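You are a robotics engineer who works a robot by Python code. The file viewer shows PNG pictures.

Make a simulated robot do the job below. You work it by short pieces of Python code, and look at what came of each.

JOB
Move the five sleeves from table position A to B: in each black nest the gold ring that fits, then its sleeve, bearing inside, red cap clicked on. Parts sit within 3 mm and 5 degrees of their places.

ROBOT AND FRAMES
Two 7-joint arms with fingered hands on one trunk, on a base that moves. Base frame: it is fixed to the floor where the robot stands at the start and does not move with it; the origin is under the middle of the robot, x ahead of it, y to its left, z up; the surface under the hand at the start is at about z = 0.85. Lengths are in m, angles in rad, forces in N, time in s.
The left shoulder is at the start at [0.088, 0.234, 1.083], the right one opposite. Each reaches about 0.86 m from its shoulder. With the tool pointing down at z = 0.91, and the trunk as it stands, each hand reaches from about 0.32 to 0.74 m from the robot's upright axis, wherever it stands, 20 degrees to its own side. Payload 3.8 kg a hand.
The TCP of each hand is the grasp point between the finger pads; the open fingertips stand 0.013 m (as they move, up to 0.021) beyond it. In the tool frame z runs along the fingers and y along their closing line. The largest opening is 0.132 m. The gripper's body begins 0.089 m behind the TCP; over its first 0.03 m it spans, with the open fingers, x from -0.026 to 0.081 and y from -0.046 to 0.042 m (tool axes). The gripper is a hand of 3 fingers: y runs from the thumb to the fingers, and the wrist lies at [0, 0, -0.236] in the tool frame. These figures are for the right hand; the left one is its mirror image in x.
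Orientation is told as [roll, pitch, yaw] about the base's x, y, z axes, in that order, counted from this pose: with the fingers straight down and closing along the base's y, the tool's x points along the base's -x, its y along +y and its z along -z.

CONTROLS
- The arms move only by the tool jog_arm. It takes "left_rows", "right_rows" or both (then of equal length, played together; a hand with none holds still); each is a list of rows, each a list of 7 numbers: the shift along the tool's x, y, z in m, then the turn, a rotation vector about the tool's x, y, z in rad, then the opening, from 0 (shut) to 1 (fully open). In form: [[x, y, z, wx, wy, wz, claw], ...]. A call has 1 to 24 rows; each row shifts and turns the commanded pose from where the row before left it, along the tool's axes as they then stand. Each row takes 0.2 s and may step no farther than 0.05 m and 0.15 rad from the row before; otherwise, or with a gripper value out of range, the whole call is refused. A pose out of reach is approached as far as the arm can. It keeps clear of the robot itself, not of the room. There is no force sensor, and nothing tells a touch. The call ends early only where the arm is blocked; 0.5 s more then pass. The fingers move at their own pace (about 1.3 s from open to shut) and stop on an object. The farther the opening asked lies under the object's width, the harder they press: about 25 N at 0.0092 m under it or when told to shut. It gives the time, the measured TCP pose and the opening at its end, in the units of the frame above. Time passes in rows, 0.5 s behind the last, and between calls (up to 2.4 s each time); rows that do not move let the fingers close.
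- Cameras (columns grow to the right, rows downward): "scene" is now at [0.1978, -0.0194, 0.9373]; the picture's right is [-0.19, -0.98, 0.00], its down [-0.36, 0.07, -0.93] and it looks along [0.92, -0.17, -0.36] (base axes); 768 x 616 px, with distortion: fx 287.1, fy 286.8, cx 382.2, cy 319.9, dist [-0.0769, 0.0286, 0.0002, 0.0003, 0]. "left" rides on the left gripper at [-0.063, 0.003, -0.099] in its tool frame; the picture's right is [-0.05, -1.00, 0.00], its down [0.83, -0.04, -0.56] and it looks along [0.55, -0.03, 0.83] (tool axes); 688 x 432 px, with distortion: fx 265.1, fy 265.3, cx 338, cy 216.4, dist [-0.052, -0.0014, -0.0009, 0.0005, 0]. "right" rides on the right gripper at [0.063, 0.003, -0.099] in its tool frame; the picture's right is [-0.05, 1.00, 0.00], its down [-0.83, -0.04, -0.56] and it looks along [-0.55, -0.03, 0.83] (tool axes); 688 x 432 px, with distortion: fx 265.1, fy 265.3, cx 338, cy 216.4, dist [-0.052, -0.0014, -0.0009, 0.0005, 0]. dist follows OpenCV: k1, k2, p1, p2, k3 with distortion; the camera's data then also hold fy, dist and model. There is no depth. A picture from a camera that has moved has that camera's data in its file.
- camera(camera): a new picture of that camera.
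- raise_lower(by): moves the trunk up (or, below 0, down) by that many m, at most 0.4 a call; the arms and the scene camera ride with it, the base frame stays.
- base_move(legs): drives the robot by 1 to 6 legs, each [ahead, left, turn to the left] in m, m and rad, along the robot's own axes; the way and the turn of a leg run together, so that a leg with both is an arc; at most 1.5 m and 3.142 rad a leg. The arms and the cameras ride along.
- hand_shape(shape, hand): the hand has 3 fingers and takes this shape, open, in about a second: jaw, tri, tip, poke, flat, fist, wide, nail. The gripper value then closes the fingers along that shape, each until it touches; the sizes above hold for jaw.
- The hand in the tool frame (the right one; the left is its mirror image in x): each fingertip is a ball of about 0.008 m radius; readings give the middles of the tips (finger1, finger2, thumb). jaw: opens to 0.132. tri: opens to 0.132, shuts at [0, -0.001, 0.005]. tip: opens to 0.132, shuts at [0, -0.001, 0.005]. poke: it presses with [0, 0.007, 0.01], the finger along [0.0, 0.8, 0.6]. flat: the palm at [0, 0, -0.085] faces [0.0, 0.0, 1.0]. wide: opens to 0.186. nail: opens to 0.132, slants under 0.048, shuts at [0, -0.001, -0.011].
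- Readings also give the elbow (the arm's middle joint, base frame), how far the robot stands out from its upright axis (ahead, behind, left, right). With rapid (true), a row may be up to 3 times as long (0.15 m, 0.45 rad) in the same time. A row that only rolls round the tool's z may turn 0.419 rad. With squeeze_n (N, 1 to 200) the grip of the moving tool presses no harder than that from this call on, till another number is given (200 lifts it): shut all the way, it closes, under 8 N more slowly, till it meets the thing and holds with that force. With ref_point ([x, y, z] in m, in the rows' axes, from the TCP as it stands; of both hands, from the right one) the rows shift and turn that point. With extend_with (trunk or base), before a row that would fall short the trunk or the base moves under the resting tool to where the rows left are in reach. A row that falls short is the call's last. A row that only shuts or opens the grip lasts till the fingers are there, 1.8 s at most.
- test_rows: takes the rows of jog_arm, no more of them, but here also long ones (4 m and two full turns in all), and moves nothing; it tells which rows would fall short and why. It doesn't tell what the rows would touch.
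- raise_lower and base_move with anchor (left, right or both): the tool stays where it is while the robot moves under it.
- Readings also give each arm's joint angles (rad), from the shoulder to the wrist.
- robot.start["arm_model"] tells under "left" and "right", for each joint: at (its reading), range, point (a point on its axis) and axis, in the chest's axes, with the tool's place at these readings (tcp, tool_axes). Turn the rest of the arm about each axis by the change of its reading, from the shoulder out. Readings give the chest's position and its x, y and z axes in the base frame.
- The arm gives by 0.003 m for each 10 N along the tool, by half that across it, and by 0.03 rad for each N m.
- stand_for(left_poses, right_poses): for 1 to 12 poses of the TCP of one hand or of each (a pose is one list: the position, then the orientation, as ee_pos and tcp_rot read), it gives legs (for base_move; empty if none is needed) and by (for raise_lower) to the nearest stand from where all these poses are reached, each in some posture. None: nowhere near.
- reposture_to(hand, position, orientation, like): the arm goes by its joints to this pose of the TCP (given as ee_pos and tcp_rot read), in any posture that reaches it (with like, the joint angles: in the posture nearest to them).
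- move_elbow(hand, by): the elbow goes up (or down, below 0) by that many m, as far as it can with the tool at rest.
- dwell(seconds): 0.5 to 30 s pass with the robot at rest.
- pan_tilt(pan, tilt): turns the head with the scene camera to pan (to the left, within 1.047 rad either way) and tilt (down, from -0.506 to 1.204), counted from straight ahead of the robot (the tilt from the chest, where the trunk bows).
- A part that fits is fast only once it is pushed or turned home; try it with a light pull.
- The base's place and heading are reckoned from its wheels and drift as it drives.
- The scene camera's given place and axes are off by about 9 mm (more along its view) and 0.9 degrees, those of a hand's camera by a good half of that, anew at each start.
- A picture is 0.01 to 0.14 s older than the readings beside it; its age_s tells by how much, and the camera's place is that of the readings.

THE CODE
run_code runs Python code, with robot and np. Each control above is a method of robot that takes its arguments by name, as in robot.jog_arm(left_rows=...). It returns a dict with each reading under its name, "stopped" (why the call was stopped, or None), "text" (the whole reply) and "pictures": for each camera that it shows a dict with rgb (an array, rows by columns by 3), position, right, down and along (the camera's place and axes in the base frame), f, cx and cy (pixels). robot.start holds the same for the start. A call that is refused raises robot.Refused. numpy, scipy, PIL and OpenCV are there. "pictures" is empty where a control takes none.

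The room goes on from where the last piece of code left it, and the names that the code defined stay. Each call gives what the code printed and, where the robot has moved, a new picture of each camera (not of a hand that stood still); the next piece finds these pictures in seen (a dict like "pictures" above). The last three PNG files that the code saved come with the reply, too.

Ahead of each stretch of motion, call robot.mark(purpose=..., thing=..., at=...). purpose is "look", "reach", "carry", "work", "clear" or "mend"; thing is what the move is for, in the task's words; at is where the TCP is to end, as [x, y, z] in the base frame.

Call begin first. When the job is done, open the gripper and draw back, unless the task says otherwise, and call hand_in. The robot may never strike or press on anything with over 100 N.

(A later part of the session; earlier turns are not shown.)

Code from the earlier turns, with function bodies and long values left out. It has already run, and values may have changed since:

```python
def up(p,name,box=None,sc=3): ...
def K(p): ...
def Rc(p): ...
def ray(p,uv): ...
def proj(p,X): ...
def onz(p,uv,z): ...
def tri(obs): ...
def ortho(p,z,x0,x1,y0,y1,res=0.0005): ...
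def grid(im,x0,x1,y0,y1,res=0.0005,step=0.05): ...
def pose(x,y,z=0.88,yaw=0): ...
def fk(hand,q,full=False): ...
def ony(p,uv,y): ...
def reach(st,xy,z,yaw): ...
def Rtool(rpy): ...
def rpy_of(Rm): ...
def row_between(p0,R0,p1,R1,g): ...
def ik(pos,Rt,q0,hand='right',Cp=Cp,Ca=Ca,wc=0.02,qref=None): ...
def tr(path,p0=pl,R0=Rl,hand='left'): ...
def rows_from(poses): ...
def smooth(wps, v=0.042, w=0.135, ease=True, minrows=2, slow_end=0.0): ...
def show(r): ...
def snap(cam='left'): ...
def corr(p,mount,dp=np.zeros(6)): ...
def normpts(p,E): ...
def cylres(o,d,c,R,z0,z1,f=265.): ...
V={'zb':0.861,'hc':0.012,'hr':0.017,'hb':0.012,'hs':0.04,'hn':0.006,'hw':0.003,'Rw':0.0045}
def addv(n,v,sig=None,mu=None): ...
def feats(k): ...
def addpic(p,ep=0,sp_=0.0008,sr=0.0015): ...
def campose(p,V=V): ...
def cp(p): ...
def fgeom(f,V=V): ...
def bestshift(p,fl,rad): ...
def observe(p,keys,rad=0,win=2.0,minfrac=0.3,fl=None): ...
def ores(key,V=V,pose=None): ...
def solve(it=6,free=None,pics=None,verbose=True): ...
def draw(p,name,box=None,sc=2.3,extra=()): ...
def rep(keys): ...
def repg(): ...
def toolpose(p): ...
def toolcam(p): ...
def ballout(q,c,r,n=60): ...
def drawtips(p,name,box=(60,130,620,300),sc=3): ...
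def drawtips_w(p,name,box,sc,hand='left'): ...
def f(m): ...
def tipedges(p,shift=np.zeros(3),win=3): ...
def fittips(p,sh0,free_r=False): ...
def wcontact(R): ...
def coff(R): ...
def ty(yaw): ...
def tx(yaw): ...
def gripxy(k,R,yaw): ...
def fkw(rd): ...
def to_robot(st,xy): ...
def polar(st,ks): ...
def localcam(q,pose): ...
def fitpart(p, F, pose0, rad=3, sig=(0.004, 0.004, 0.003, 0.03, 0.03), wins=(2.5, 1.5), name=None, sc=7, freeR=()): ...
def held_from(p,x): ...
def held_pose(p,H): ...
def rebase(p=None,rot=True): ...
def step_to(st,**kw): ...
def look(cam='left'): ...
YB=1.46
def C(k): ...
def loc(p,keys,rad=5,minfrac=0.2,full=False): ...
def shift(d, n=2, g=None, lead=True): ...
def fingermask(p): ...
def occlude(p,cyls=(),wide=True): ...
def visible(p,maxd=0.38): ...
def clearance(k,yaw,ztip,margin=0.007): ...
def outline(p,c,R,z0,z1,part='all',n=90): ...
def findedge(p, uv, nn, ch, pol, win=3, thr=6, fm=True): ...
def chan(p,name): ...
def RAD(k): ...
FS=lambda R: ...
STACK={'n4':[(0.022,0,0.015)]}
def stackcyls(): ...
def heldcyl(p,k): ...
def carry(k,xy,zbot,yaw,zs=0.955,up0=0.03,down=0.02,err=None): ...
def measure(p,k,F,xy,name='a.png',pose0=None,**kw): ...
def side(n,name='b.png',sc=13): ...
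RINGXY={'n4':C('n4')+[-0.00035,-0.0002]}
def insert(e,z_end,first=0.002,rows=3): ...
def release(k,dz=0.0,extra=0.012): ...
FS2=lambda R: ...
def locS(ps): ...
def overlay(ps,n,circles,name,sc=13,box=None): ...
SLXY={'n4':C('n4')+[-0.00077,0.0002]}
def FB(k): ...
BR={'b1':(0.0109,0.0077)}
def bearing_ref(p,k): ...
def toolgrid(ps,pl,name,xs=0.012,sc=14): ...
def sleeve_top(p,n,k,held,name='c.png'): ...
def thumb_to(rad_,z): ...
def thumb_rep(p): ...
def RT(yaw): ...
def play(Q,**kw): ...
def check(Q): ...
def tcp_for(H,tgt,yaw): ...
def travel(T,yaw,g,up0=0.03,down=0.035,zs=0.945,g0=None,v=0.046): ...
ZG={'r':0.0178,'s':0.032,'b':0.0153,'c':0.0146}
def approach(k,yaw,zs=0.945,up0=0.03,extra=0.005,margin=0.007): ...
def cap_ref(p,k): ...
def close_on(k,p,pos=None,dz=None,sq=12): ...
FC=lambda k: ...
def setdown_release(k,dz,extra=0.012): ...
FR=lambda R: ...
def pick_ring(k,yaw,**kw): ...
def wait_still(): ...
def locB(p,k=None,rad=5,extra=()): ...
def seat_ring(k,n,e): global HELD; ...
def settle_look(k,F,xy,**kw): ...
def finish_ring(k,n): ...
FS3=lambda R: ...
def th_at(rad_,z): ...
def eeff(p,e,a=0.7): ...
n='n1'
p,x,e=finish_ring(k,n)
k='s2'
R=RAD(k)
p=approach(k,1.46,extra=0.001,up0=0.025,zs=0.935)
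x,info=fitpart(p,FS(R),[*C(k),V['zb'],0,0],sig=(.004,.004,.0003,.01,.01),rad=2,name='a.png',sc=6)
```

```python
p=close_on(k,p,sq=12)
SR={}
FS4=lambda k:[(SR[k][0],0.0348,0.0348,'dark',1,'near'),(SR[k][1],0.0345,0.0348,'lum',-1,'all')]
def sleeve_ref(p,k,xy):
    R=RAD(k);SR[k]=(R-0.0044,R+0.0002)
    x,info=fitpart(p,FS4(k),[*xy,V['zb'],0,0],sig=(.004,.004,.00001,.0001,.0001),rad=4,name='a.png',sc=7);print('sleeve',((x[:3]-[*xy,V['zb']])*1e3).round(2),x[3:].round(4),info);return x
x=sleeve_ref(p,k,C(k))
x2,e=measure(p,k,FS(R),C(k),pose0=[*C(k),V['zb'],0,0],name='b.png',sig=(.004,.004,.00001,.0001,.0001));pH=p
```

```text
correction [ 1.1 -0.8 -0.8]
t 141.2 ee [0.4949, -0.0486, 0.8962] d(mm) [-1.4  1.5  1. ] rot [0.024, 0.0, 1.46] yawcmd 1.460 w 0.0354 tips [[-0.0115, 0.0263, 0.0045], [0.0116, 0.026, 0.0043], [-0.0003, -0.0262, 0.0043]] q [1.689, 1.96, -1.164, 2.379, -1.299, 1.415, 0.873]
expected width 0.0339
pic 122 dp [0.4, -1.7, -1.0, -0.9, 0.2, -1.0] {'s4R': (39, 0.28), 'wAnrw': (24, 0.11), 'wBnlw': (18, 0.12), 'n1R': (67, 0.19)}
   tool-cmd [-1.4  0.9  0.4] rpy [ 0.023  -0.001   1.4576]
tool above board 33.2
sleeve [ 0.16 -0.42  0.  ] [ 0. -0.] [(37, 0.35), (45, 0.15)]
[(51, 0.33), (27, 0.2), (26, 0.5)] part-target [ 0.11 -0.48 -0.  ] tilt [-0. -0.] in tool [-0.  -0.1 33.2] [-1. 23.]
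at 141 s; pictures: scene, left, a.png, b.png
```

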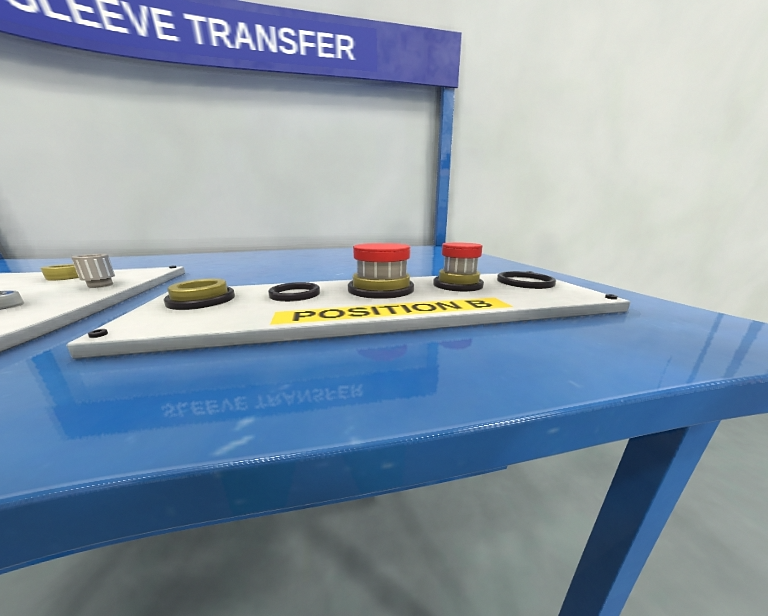

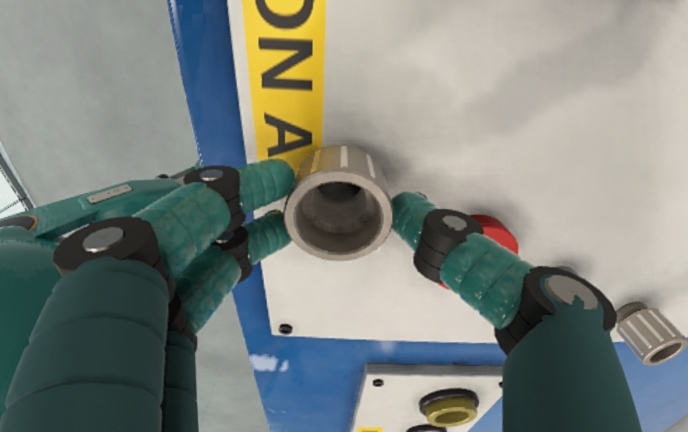

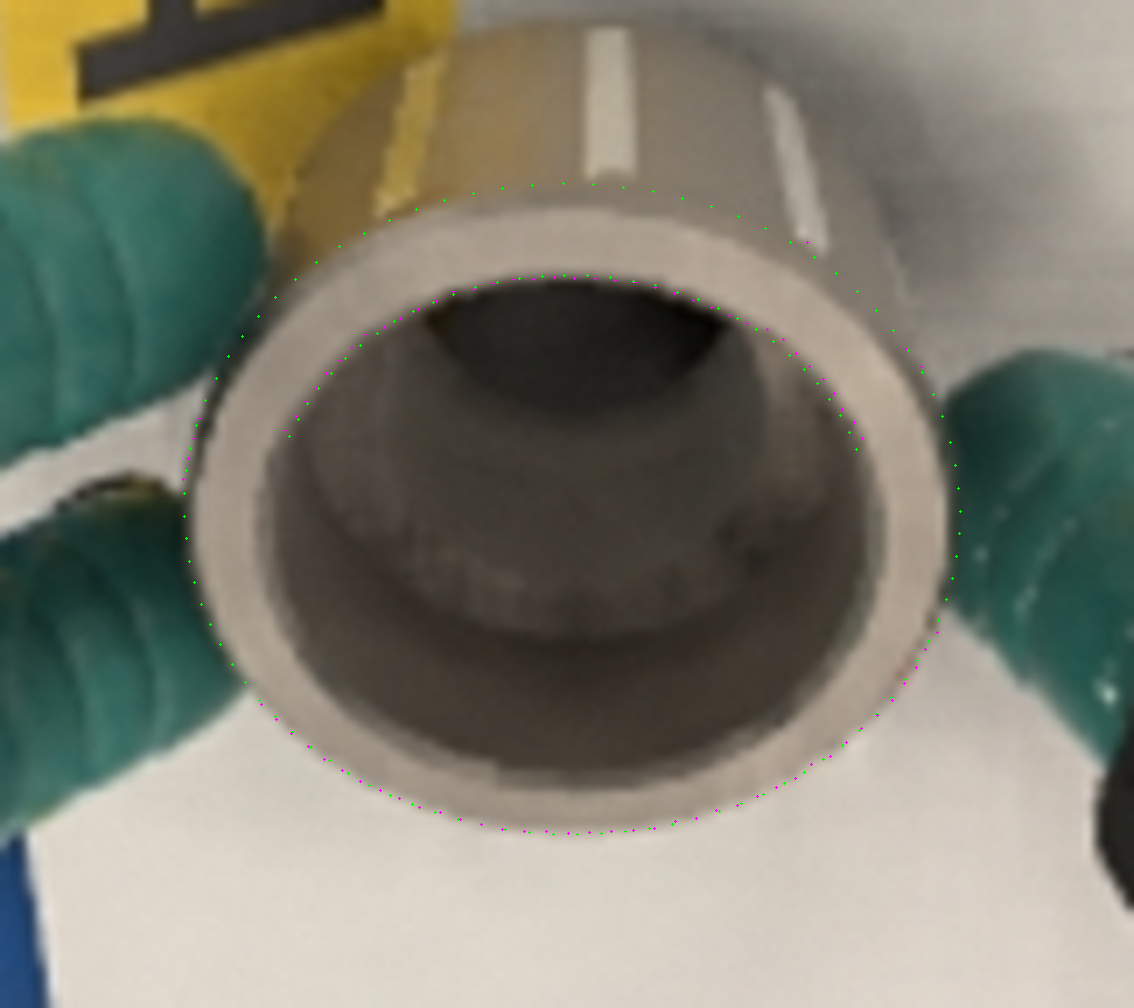

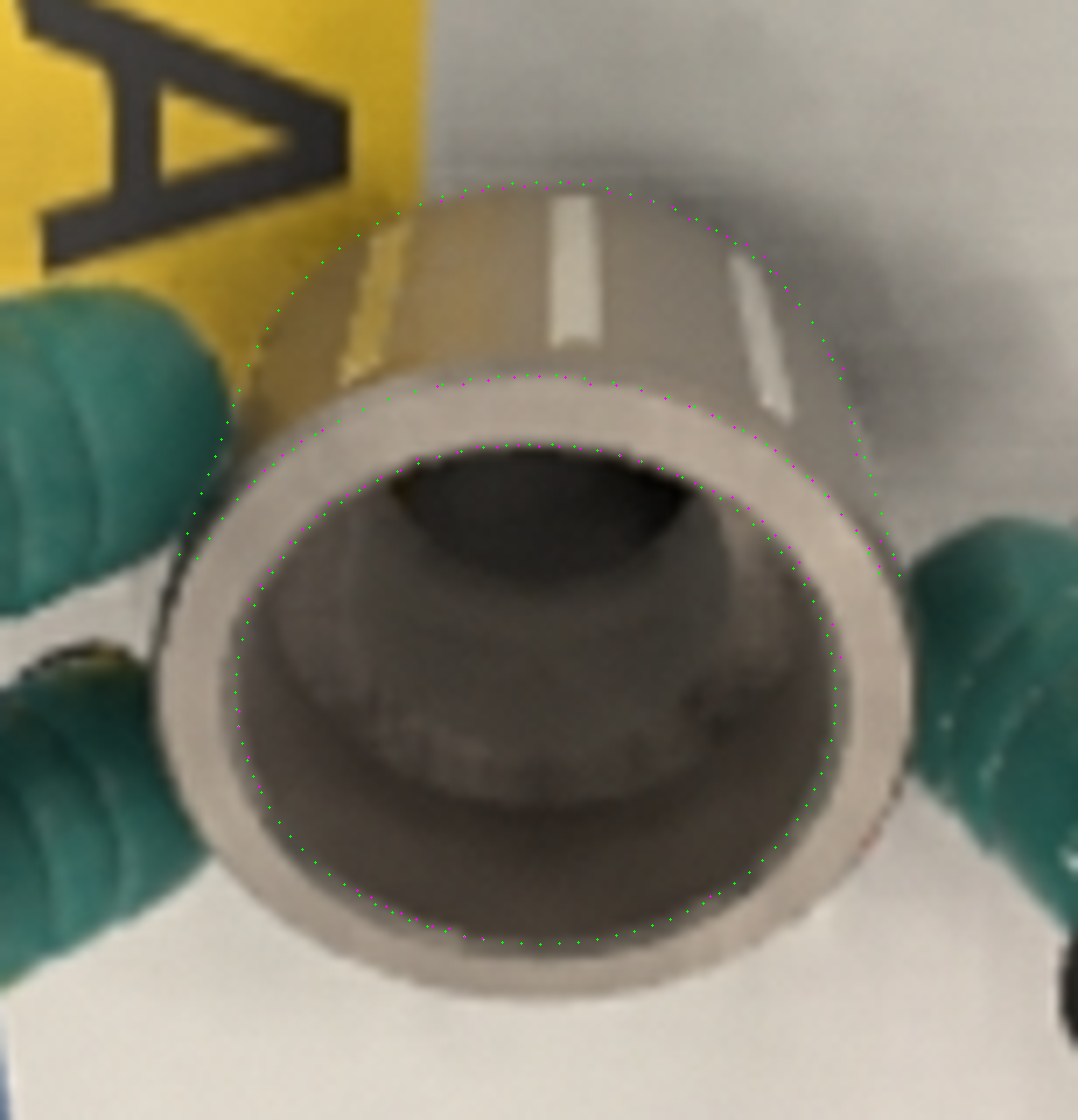

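```python
HELD=held_from(p,x)
ERRB=np.array([-0.0019,0.0013,0.0])
p=carry(k,RINGXY[n],0.0215,YB,zs=0.945,up0=0.028,down=0.018)
FS5=lambda k:FS4(k)+[(RAD(k)+0.0002,0.0100,0.034,'gold',-1,'near')]
x,e=measure(p,k,FS5(k),RINGXY[n],sig=(.004,.004,.0005,.02,.02),wins=(3,2,1.5));side(n);
```

```text
13 rows None
t 144.1 ee [0.5939, -0.302, 0.9153] d(mm) [-0.5  0.9 -1.8] rot [0.024, 0.0, 1.46] yawcmd 1.460 w 0.0339 tips [[-0.0109, 0.0253, 0.005], [0.0128, 0.0248, 0.0051], [-0.0008, -0.0245, 0.0039]] q [2.023, 1.019, -1.25, 1.852, -1.379, 1.627, 1.325]
pic 123 dp [-0.4, 0.1, 1.7, 1.1, -0.2, -0.1] {'n1R': (63, 0.24), 'n2R': (90, 0.23), 'n3R': (70, 0.17), 'n5R': (27, 0.26), 'wBnlw': (33, 0.42), 'wBflw': (36, 0.42)}
   tool-cmd [-1.3  0.5 -0.8] rpy [ 0.0214 -0.0015  1.458 ]
[(38, 0.26), (23, 0.13), (34, 0.17)] part-target [ 0.16 -0.34 21.02] tilt [15.  0.] in tool [-0.4  0.3 32.9] [13. 19.]
at 144 s; pictures: scene, left, a.png, b.png
```

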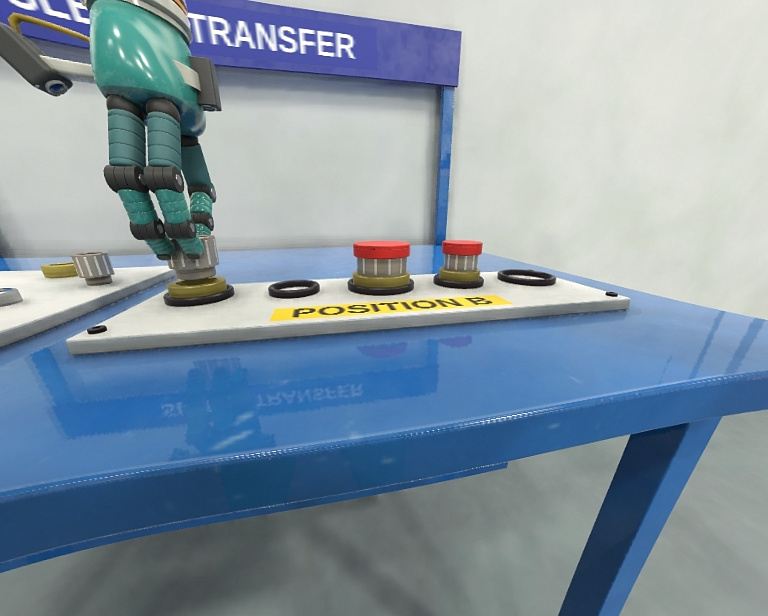

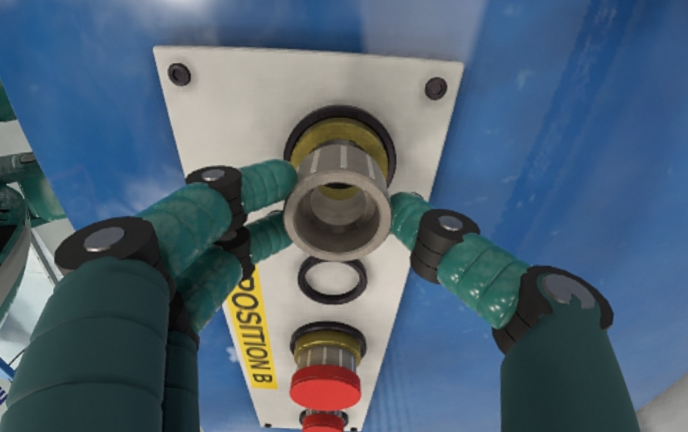

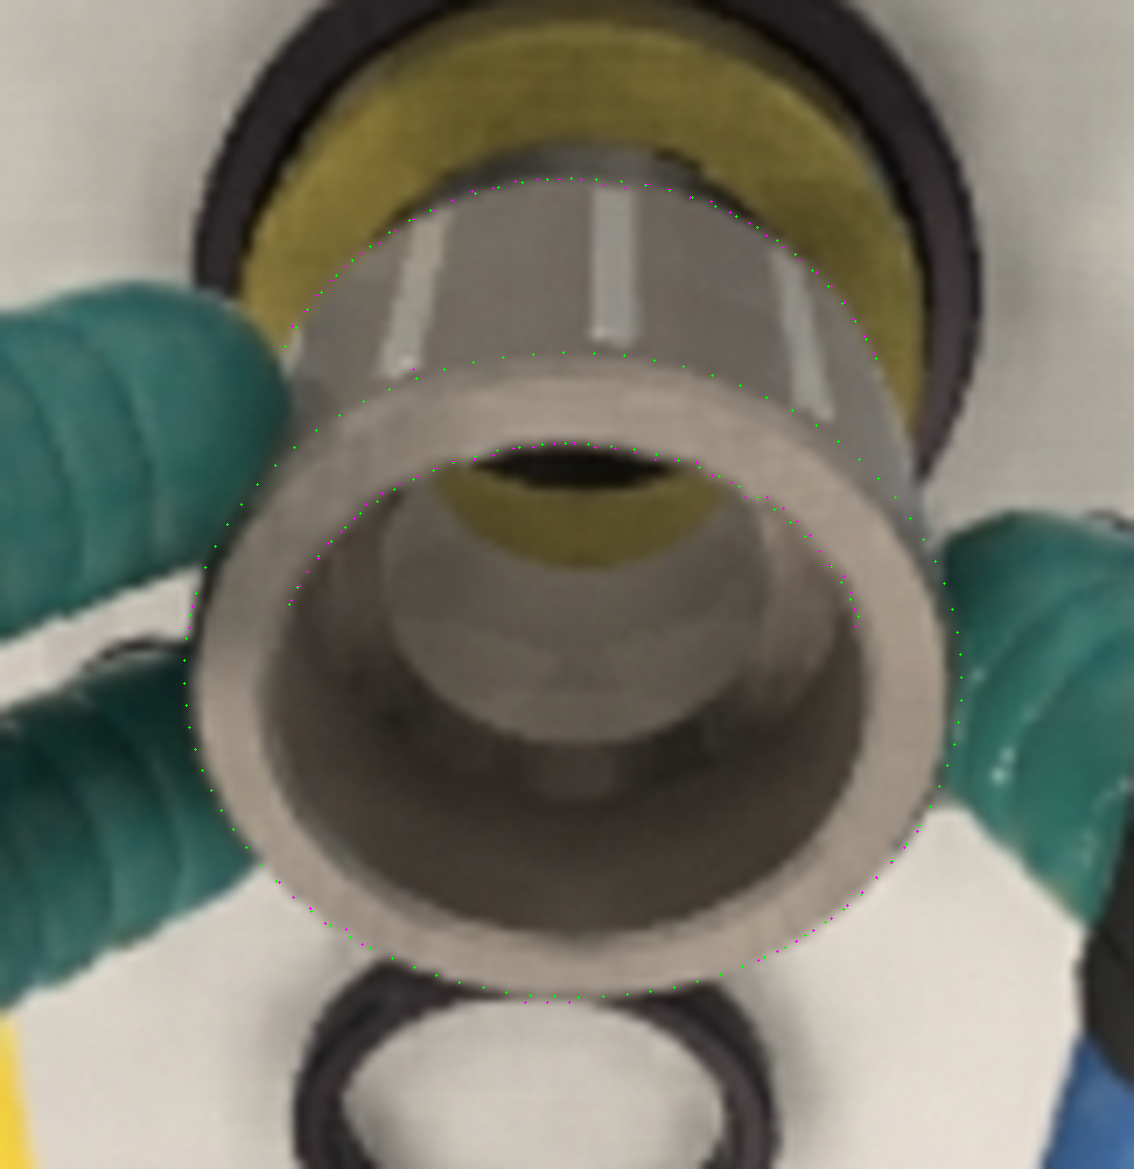

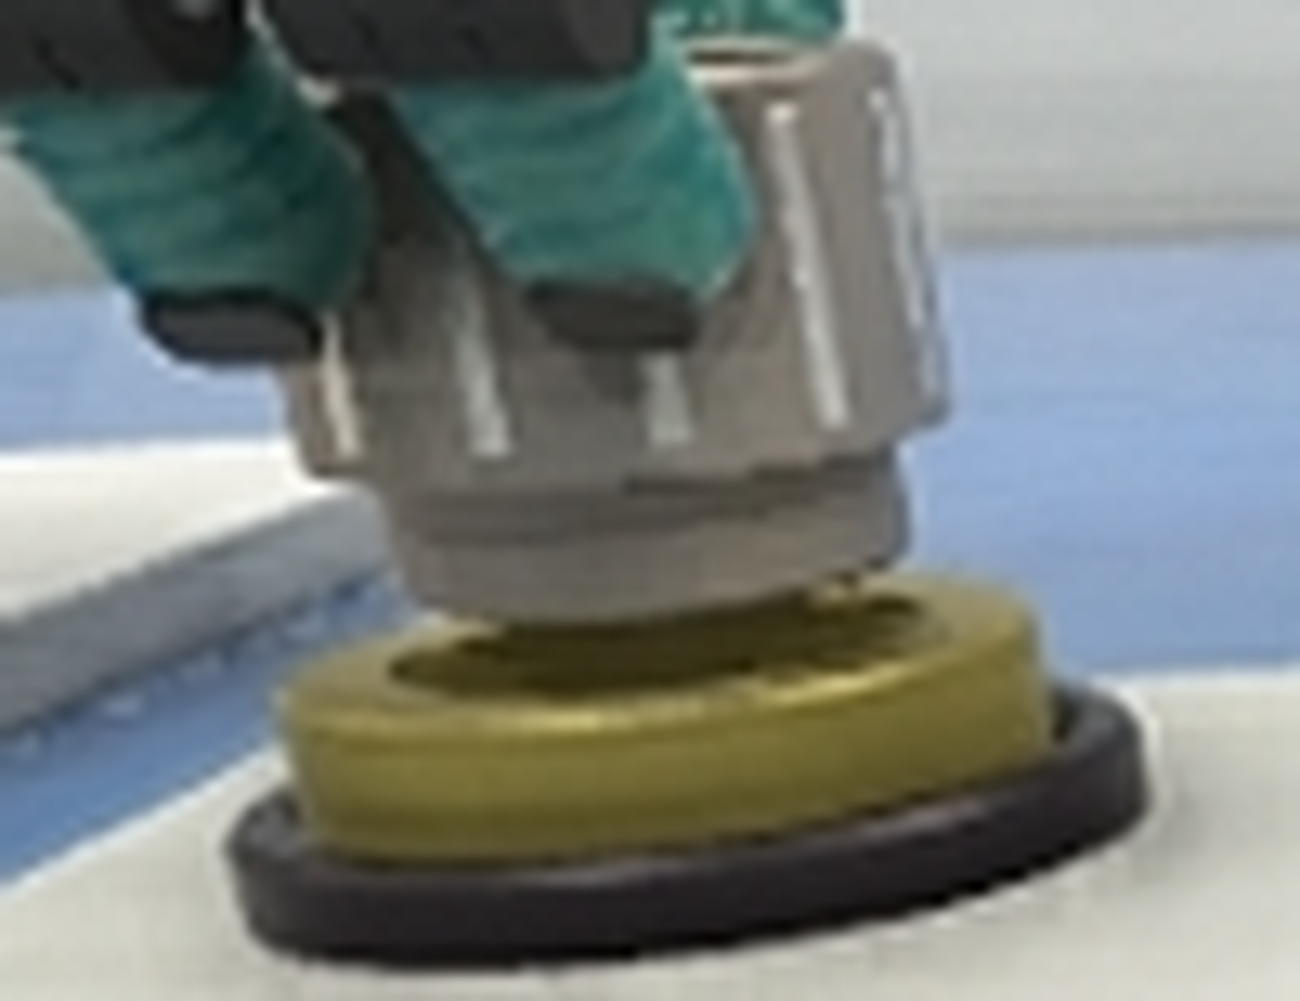

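```python
HELD=held_from(p,x)
r=insert(np.array([0.0001,0.0,e[2]]),0.0052,first=0.003,rows=3)
p=look();locB(p,k);x,e=measure(p,k,FS5(k),RINGXY[n],sig=(.004,.004,.0005,.02,.02),wins=(3,2,1.5))
def finish_sleeve(k,n):
    p=release(k);STACK[n].append((RAD(k),0.015,0.040));p=look();locB(p)
    for F in (FS3(RAD(k))[:1],FS4(k),FS5(k)):
        x,info=fitpart(p,F,[*C(n),V['zb']+0.0062,0,0],sig=(.004,.004,.00001,.0001,.0001),wins=(3,2,1.5),name='a.png');print(((x[:3]-[*C(n),V['zb']])*1e3).round(2),info)
    SLXY[n]=x[:2].copy();return p
if e[2]<0.0075: p=finish_sleeve(k,n)
side(n);
```

```text
t 145.3 ee [0.5939, -0.3018, 0.9028] d(mm) [-0.4  1.1  1.6] rot [0.02, 0.001, 1.458] yawcmd 1.460 w 0.0339 tips [[-0.0109, 0.0253, 0.005], [0.0128, 0.0248, 0.0051], [-0.0008, -0.0245, 0.0039]] q [1.997, 1.014, -1.26, 1.861, -1.405, 1.604, 1.328]
pic 125 dp [-0.2, -0.6, 0.3, -0.5, 0.3, 0.5] {'n1R': (56, 0.33), 'n2R': (120, 0.14), 'n3R': (72, 0.16), 'wBnlw': (34, 0.42), 'wBflw': (40, 0.47)}
   tool-cmd [-1.1  0.5  0.3] rpy [ 0.0202 -0.0012  1.4581]
[(38, 0.2), (33, 0.14), (29, 0.27)] part-target [ 0.27 -0.79  6.24] tilt [ 2. -3.] in tool [-0.   0.3 33. ] [ 1. 23.]
t 146.4 ee [0.5936, -0.302, 0.9027] d(mm) [-0.7  0.9  1.5] rot [0.024, 0.0, 1.457] yawcmd 1.460 w 0.0524 tips [[-0.0116, 0.0342, 0.0056], [0.0116, 0.0338, 0.0051], [-0.0002, -0.0351, 0.004]] q [1.997, 1.014, -1.26, 1.861, -1.405, 1.604, 1.328]
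pic 127 dp [-0.2, -0.5, 0.2, -0.7, 0.6, 0.4] {'n1R': (73, 0.33), 'n2R': (120, 0.17), 'n3R': (73, 0.19), 'wBnlw': (36, 0.41), 'wBflw': (40, 0.55)}
   tool-cmd [-1.4  0.3  0.2] rpy [ 0.0209 -0.0008  1.4573]
[-0.18 -0.66  6.2 ] [(80, 0.25)]
[-0.   -0.73  6.2 ] [(36, 0.4), (60, 0.11)]
[-0.01 -0.76  6.2 ] [(36, 0.36), (60, 0.12), (32, 0.28)]
at 146 s; pictures: scene, left, a.png, b.png
```

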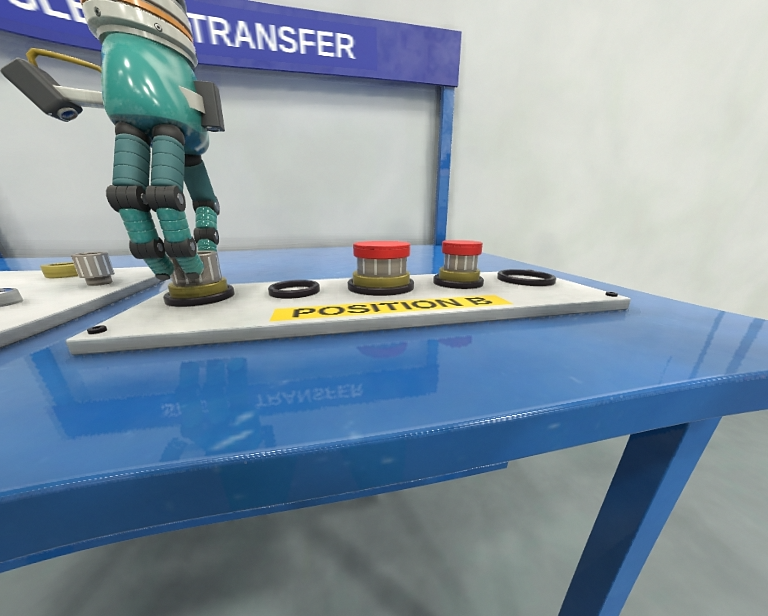

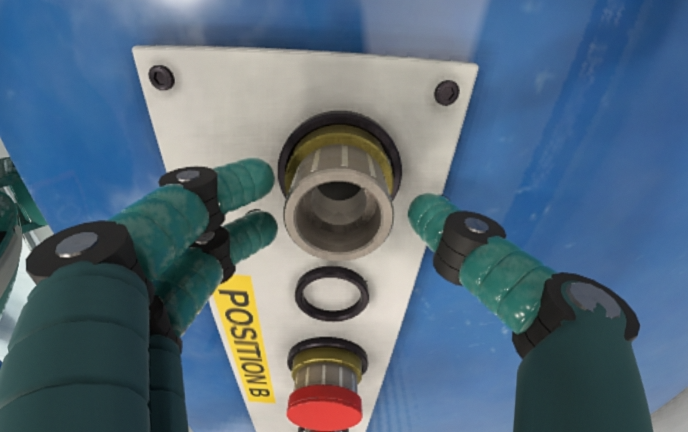

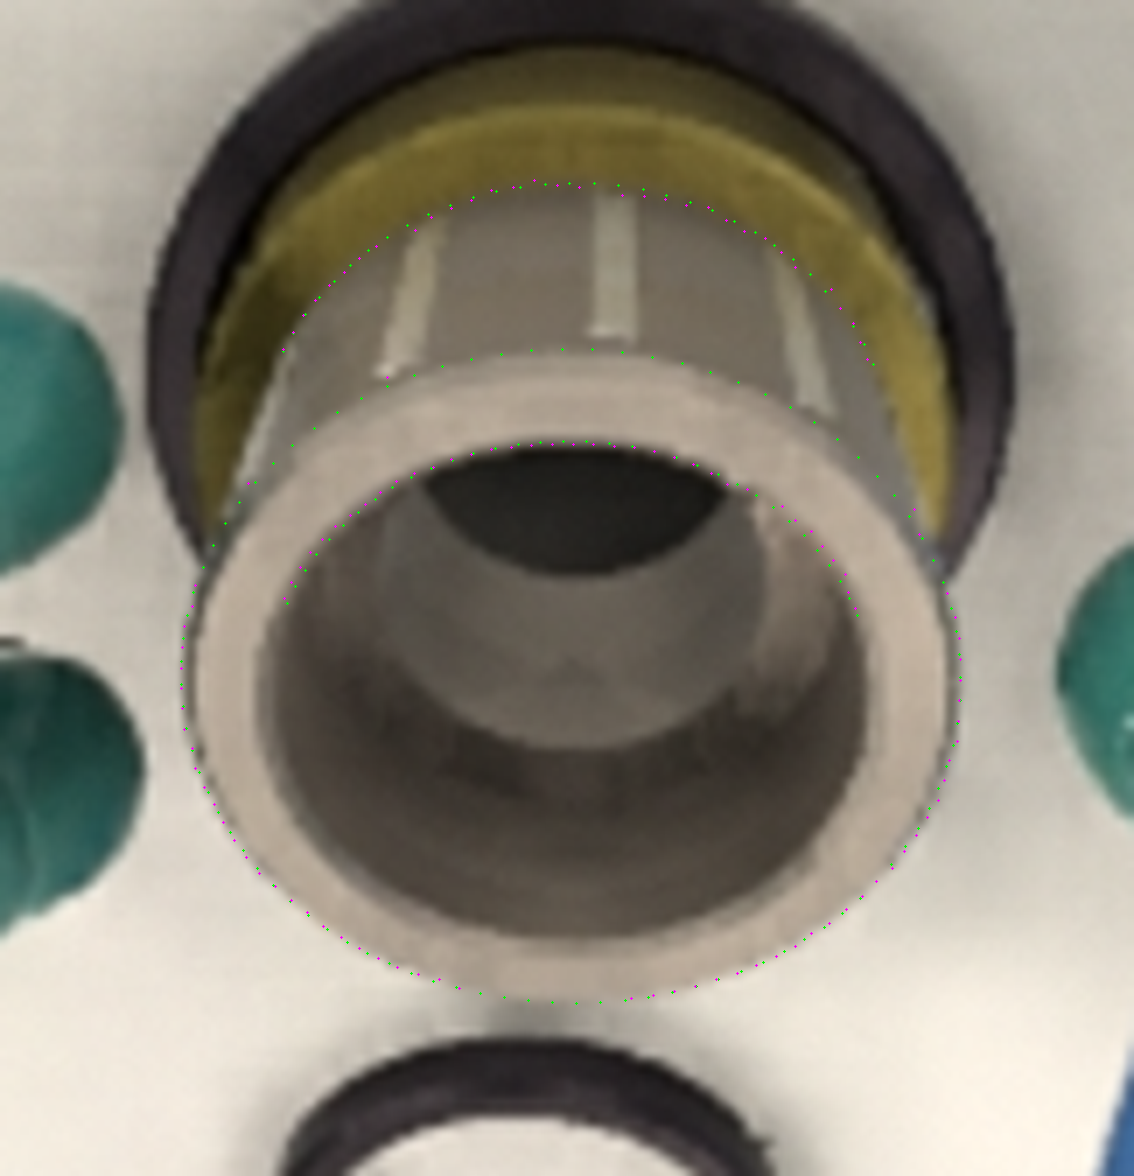

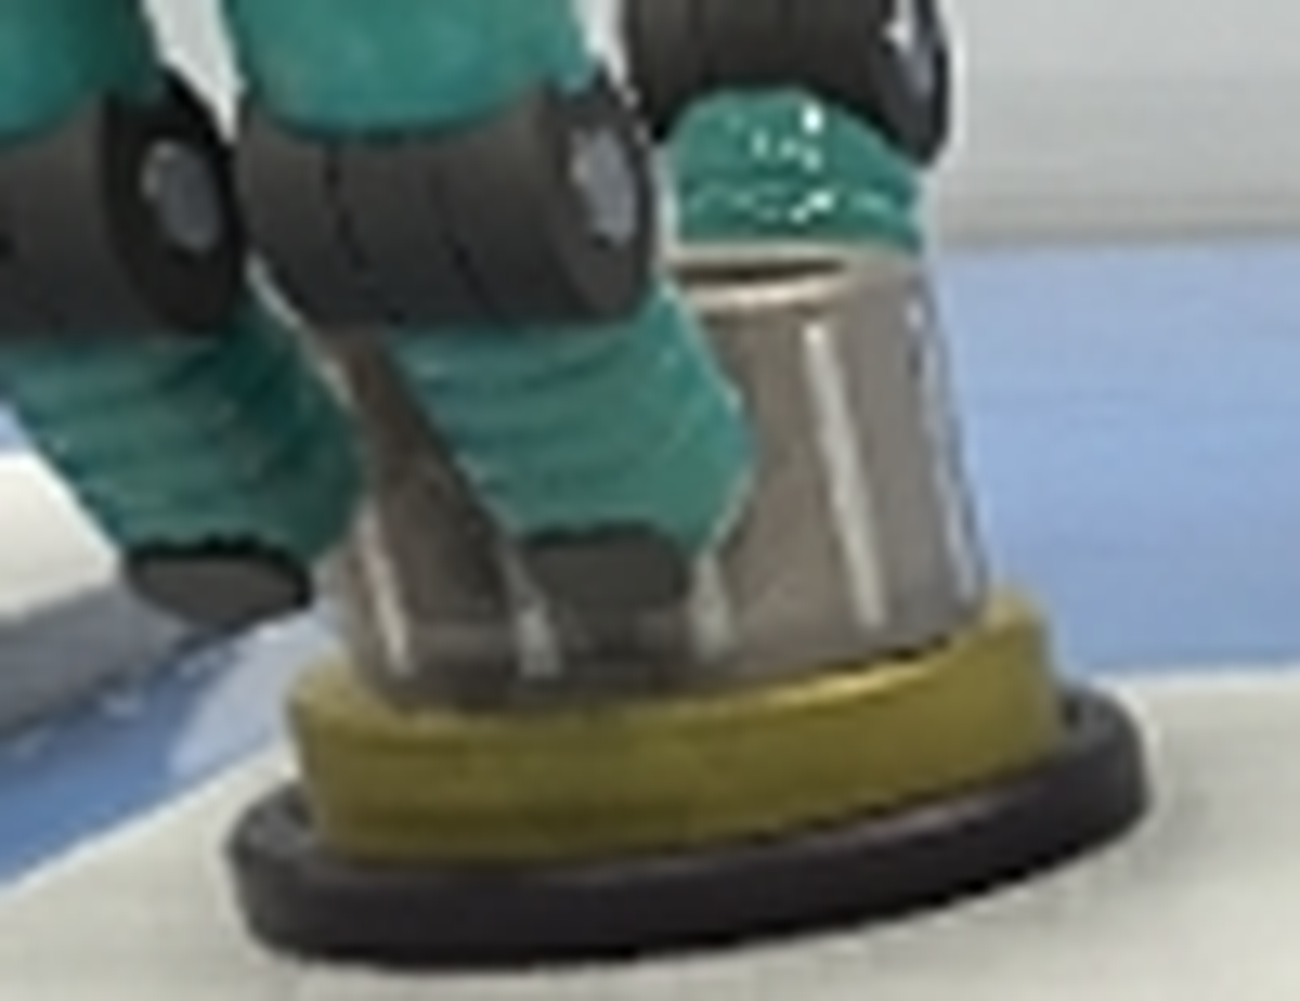

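```python
print([(y,clearance('b4',y,ZG['b']-0.0044)) for y in (0.3,0.6,1.1,1.3,1.46,1.6,1.7,1.8,1.9,2.0,2.1,2.4)])
print([(y,clearance('b4',y,ZG['b']-0.0044,0.005)) for y in (0.3,0.6,1.1,1.3,1.46,1.6,1.7,1.8,1.9,2.0,2.1,2.4)])
print(V['b4.R'],V['b4.Ri'])
```

```text
[(0.3, (0.0067, 'c4')), (0.6, (-0.0006, 'c4')), (1.1, (0.0008, 'c4')), (1.3, (-0.0017, 'c4')), (1.46, (-0.0018, 'c4')), (1.6, (-0.0003, 'c4')), (1.7, (0.0016, 'c4')), (1.8, (0.0042, 'c4')), (1.9, (0.0073, 'c4')), (2.0, (0.0109, 'c4')), (2.1, (0.0147, 'c4')), (2.4, (0.0253, 'c4'))]
[(0.3, (0.0072, 'c4')), (0.6, (0.0005, 'c4')), (1.1, (0.0024, 'c4')), (1.3, (-0.0003, 'c4')), (1.46, (-0.0005, 'c4')), (1.6, (0.0008, 'c4')), (1.7, (0.0025, 'c4')), (1.8, (0.0049, 'c4')), (1.9, (0.0078, 'c4')), (2.0, (0.0111, 'c4')), (2.1, (0.0146, 'c4')), (2.4, (0.025, 'c4'))]
0.013462913948952838 0.008043275842032946
at 146 s; pictures: none, as the robot has not moved
```

```python
k='b4';BR[k]=(0.0131,0.0095);V['b4.Ri']=0.0095
ERR=np.array([-0.0008,0.0011,-0.0008])
p=approach(k,2.1,up0=0.026,extra=0.0003,zs=0.935)
x=bearing_ref(p,k);xb=x.copy()
x_,info=fitpart(p,FB(k),x[:5],name='a.png',sc=9)
```

```text
clearance (0.0147, 'c4')
11 rows None
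t 148.9 ee [0.6262, -0.1285, 0.8775] d(mm) [-2.7 -0.3 -1.2] rot [0.025, 0.003, 2.1] yawcmd 2.100 w 0.0441 tips [[-0.0114, 0.0292, 0.0058], [0.0111, 0.0295, 0.005], [0.0007, -0.0307, 0.0042]] q [1.85, 1.473, -1.279, 1.92, -1.395, 1.506, 1.548]
pic 129 dp [0.7, 0.7, 0.0, -2.2, 0.4, 1.5] {'c4R': (73, 0.28), 'b4R': (120, 0.9), 'b4i': (101, 0.36), 's4R': (61, 0.36), 'wAfrw': (19, 0.13), 'wBflw': (24, 0.21)}
   tool-cmd [-2.6  0.  -0.7] rpy [0.0242 0.0028 2.1008]
part in tool [-0.1 -1.3 15.7] tool above board 15.7
bearing [ 626.96 -127.42  862.32   -0.07    0.04   13.15    9.53] [(100, 0.13), (100, 0.12)]
at 149 s; pictures: scene, left, a.png
```

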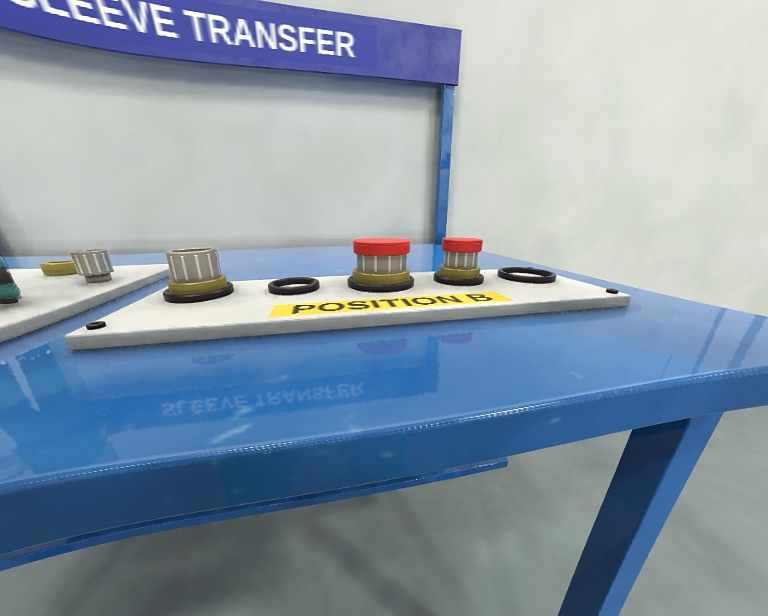

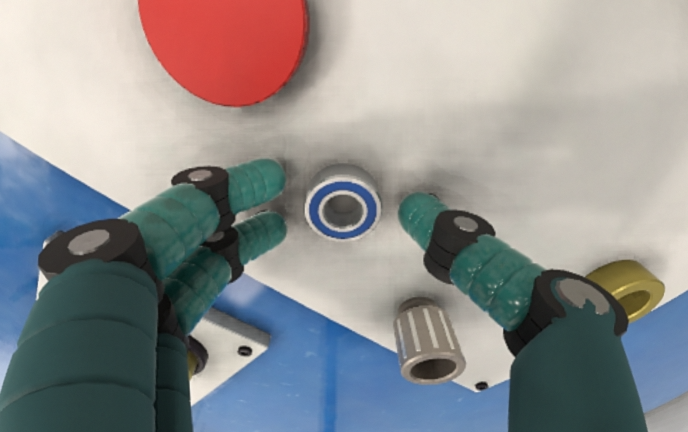

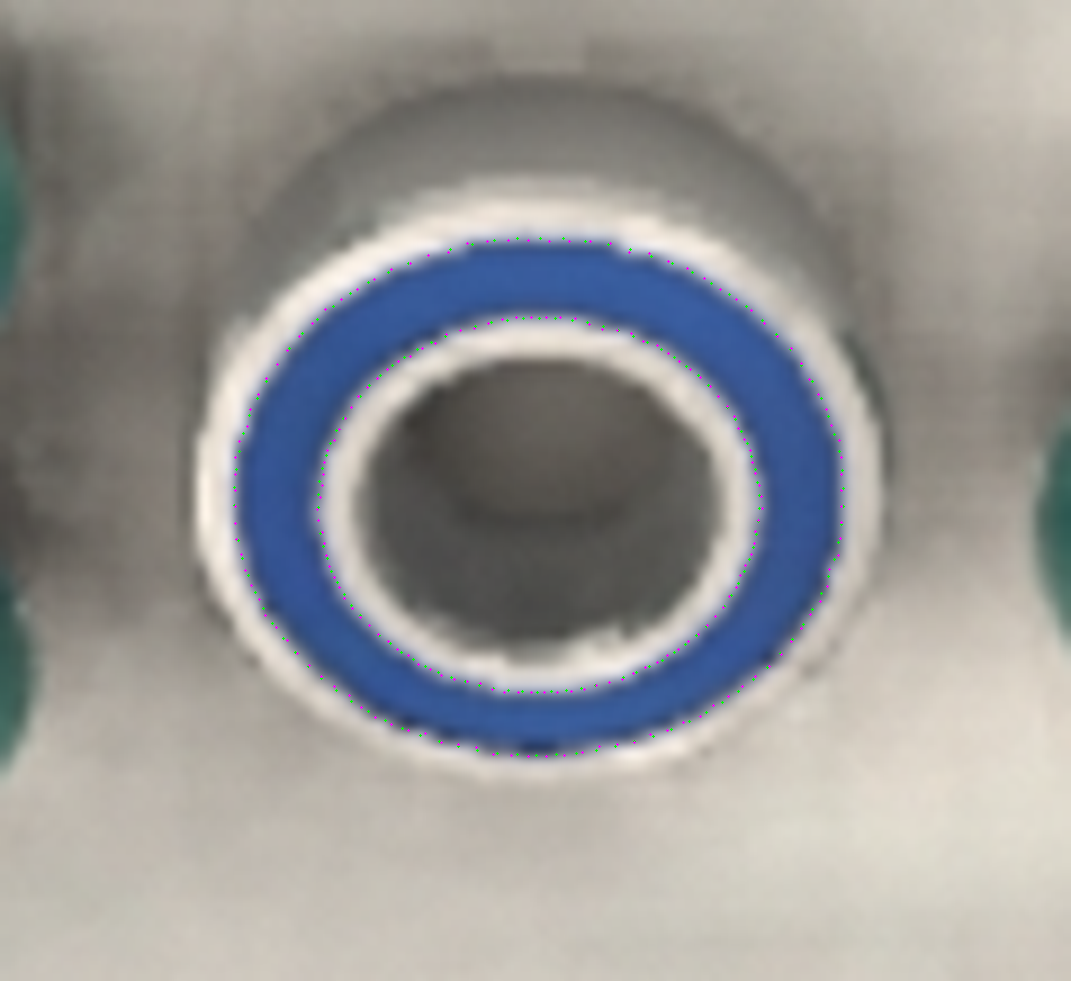

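```python
p=close_on(k,p,pos=xb[:2],dz=-0.0005,sq=8)
x,e=measure(p,k,FB(k),xb[:2],pose0=[*xb[:3],0,0],sc=9,sig=(.004,.004,.003,.08,.08));HELD=held_from(p,x)
```

```text
correction [ 1.6  1.3 -0.5]
t 150.4 ee [0.6277, -0.1266, 0.8778] d(mm) [-2.9  0.2 -0.4] rot [0.023, 0.003, 2.1] yawcmd 2.100 w 0.0245 tips [[-0.0118, 0.0188, 0.0061], [0.0121, 0.0214, 0.0054], [-0.0003, -0.0216, 0.0038]] q [1.848, 1.475, -1.279, 1.915, -1.396, 1.506, 1.541]
expected width 0.0226
pic 130 dp [0.1, 0.4, 0.2, -2.7, -2.0, -0.6] {'r4R': (76, 0.31), 'c4R': (68, 0.34), 's4R': (62, 0.39), 'wBnlw': (24, 0.29), 'wBflw': (24, 0.26)}
   tool-cmd [-2.8  0.  -0.9] rpy [0.0223 0.0036 2.1004]
tool above board 15.0
[(98, 0.11), (100, 0.12)] part-target [ 0.44 -0.07 -0.16] tilt [1. 3.] in tool [ 0.3  0.3 15.2] [ 6. 20.]
at 150 s; pictures: scene, left, a.png
```

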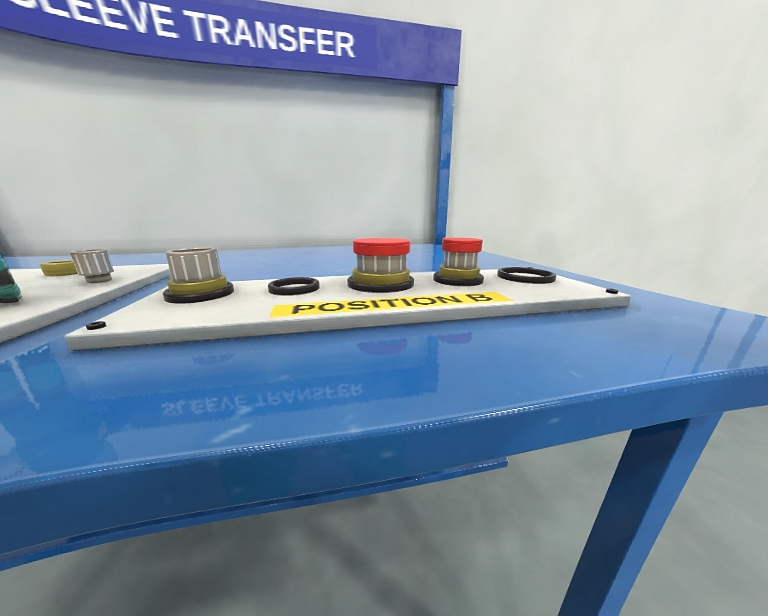

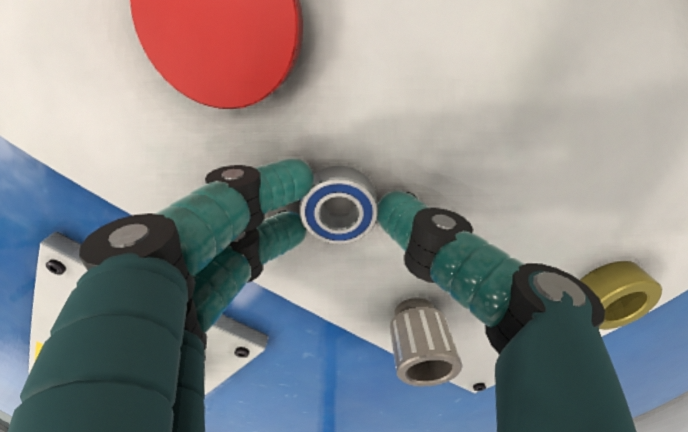

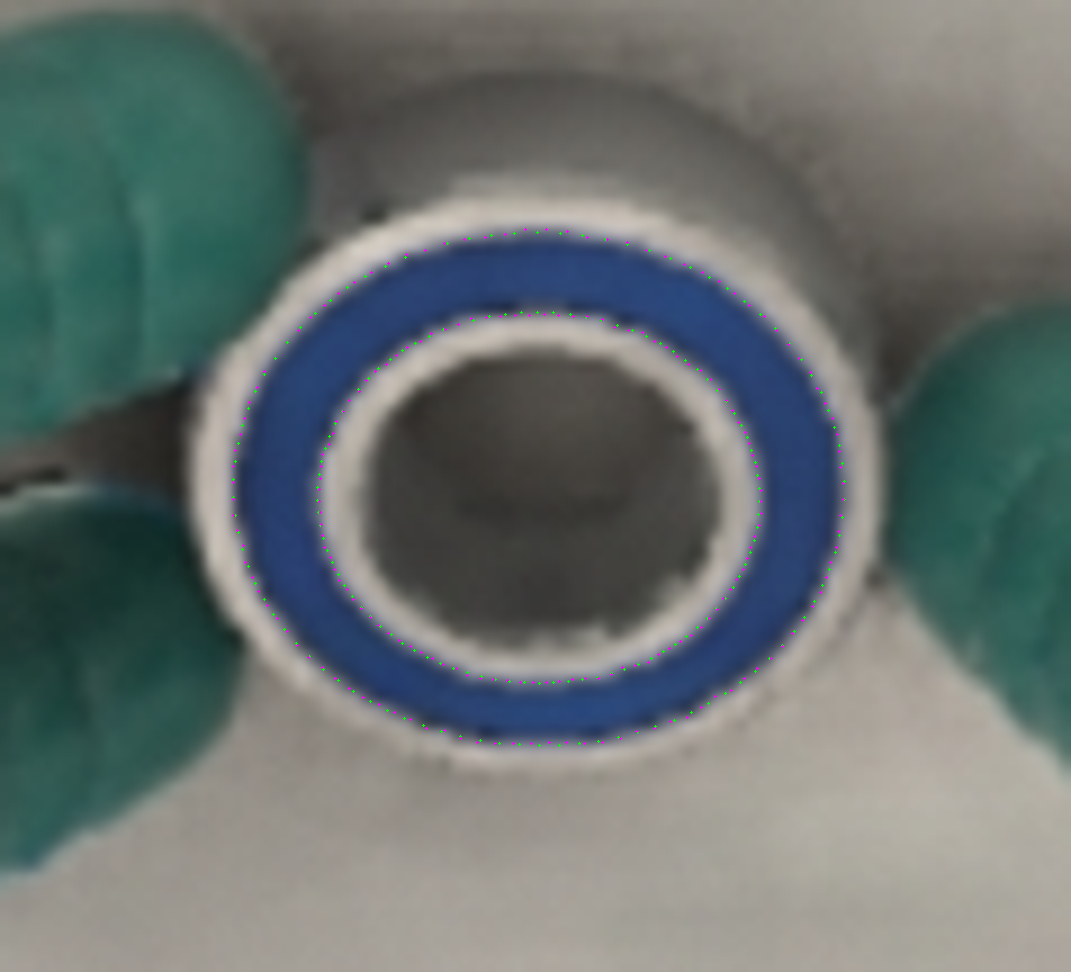

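```python
ERRB=np.array([-0.0013,0.0007,-0.0003])
p=carry(k,SLXY[n],0.0470,YB,zs=0.94,up0=0.03,down=0.014)
x,e=measure(p,k,FB(k),SLXY[n],sc=9,sig=(.004,.004,.003,.08,.08));side(n);
```

```text
11 rows None
t 152.9 ee [0.5918, -0.3019, 0.925] d(mm) [-2.4  0.6  0.2] rot [0.021, 0.005, 1.458] yawcmd 1.460 w 0.024 tips [[-0.0116, 0.019, 0.0057], [0.0122, 0.0198, 0.005], [0.0004, -0.0207, 0.0039]] q [2.033, 1.026, -1.239, 1.855, -1.365, 1.635, 1.328]
pic 131 dp [-0.3, 0.1, -0.9, 1.7, -0.2, 0.8] {'n1R': (66, 0.24), 'n2R': (97, 0.18), 'n3R': (67, 0.14), 'n5R': (17, 0.15), 'wBnlw': (30, 0.22), 'wBflw': (34, 0.37), 'wBfrw': (6, 0.17)}
   tool-cmd [-3.1  0.3  0.9] rpy [0.0195 0.0025 1.4575]
[(75, 0.14), (100, 0.08)] part-target [-2.46 -0.42 48.52] tilt [ 7. -6.] in tool [ 0.3  1.  14.9] [11. 25.]
at 153 s; pictures: scene, left, a.png, b.png
```

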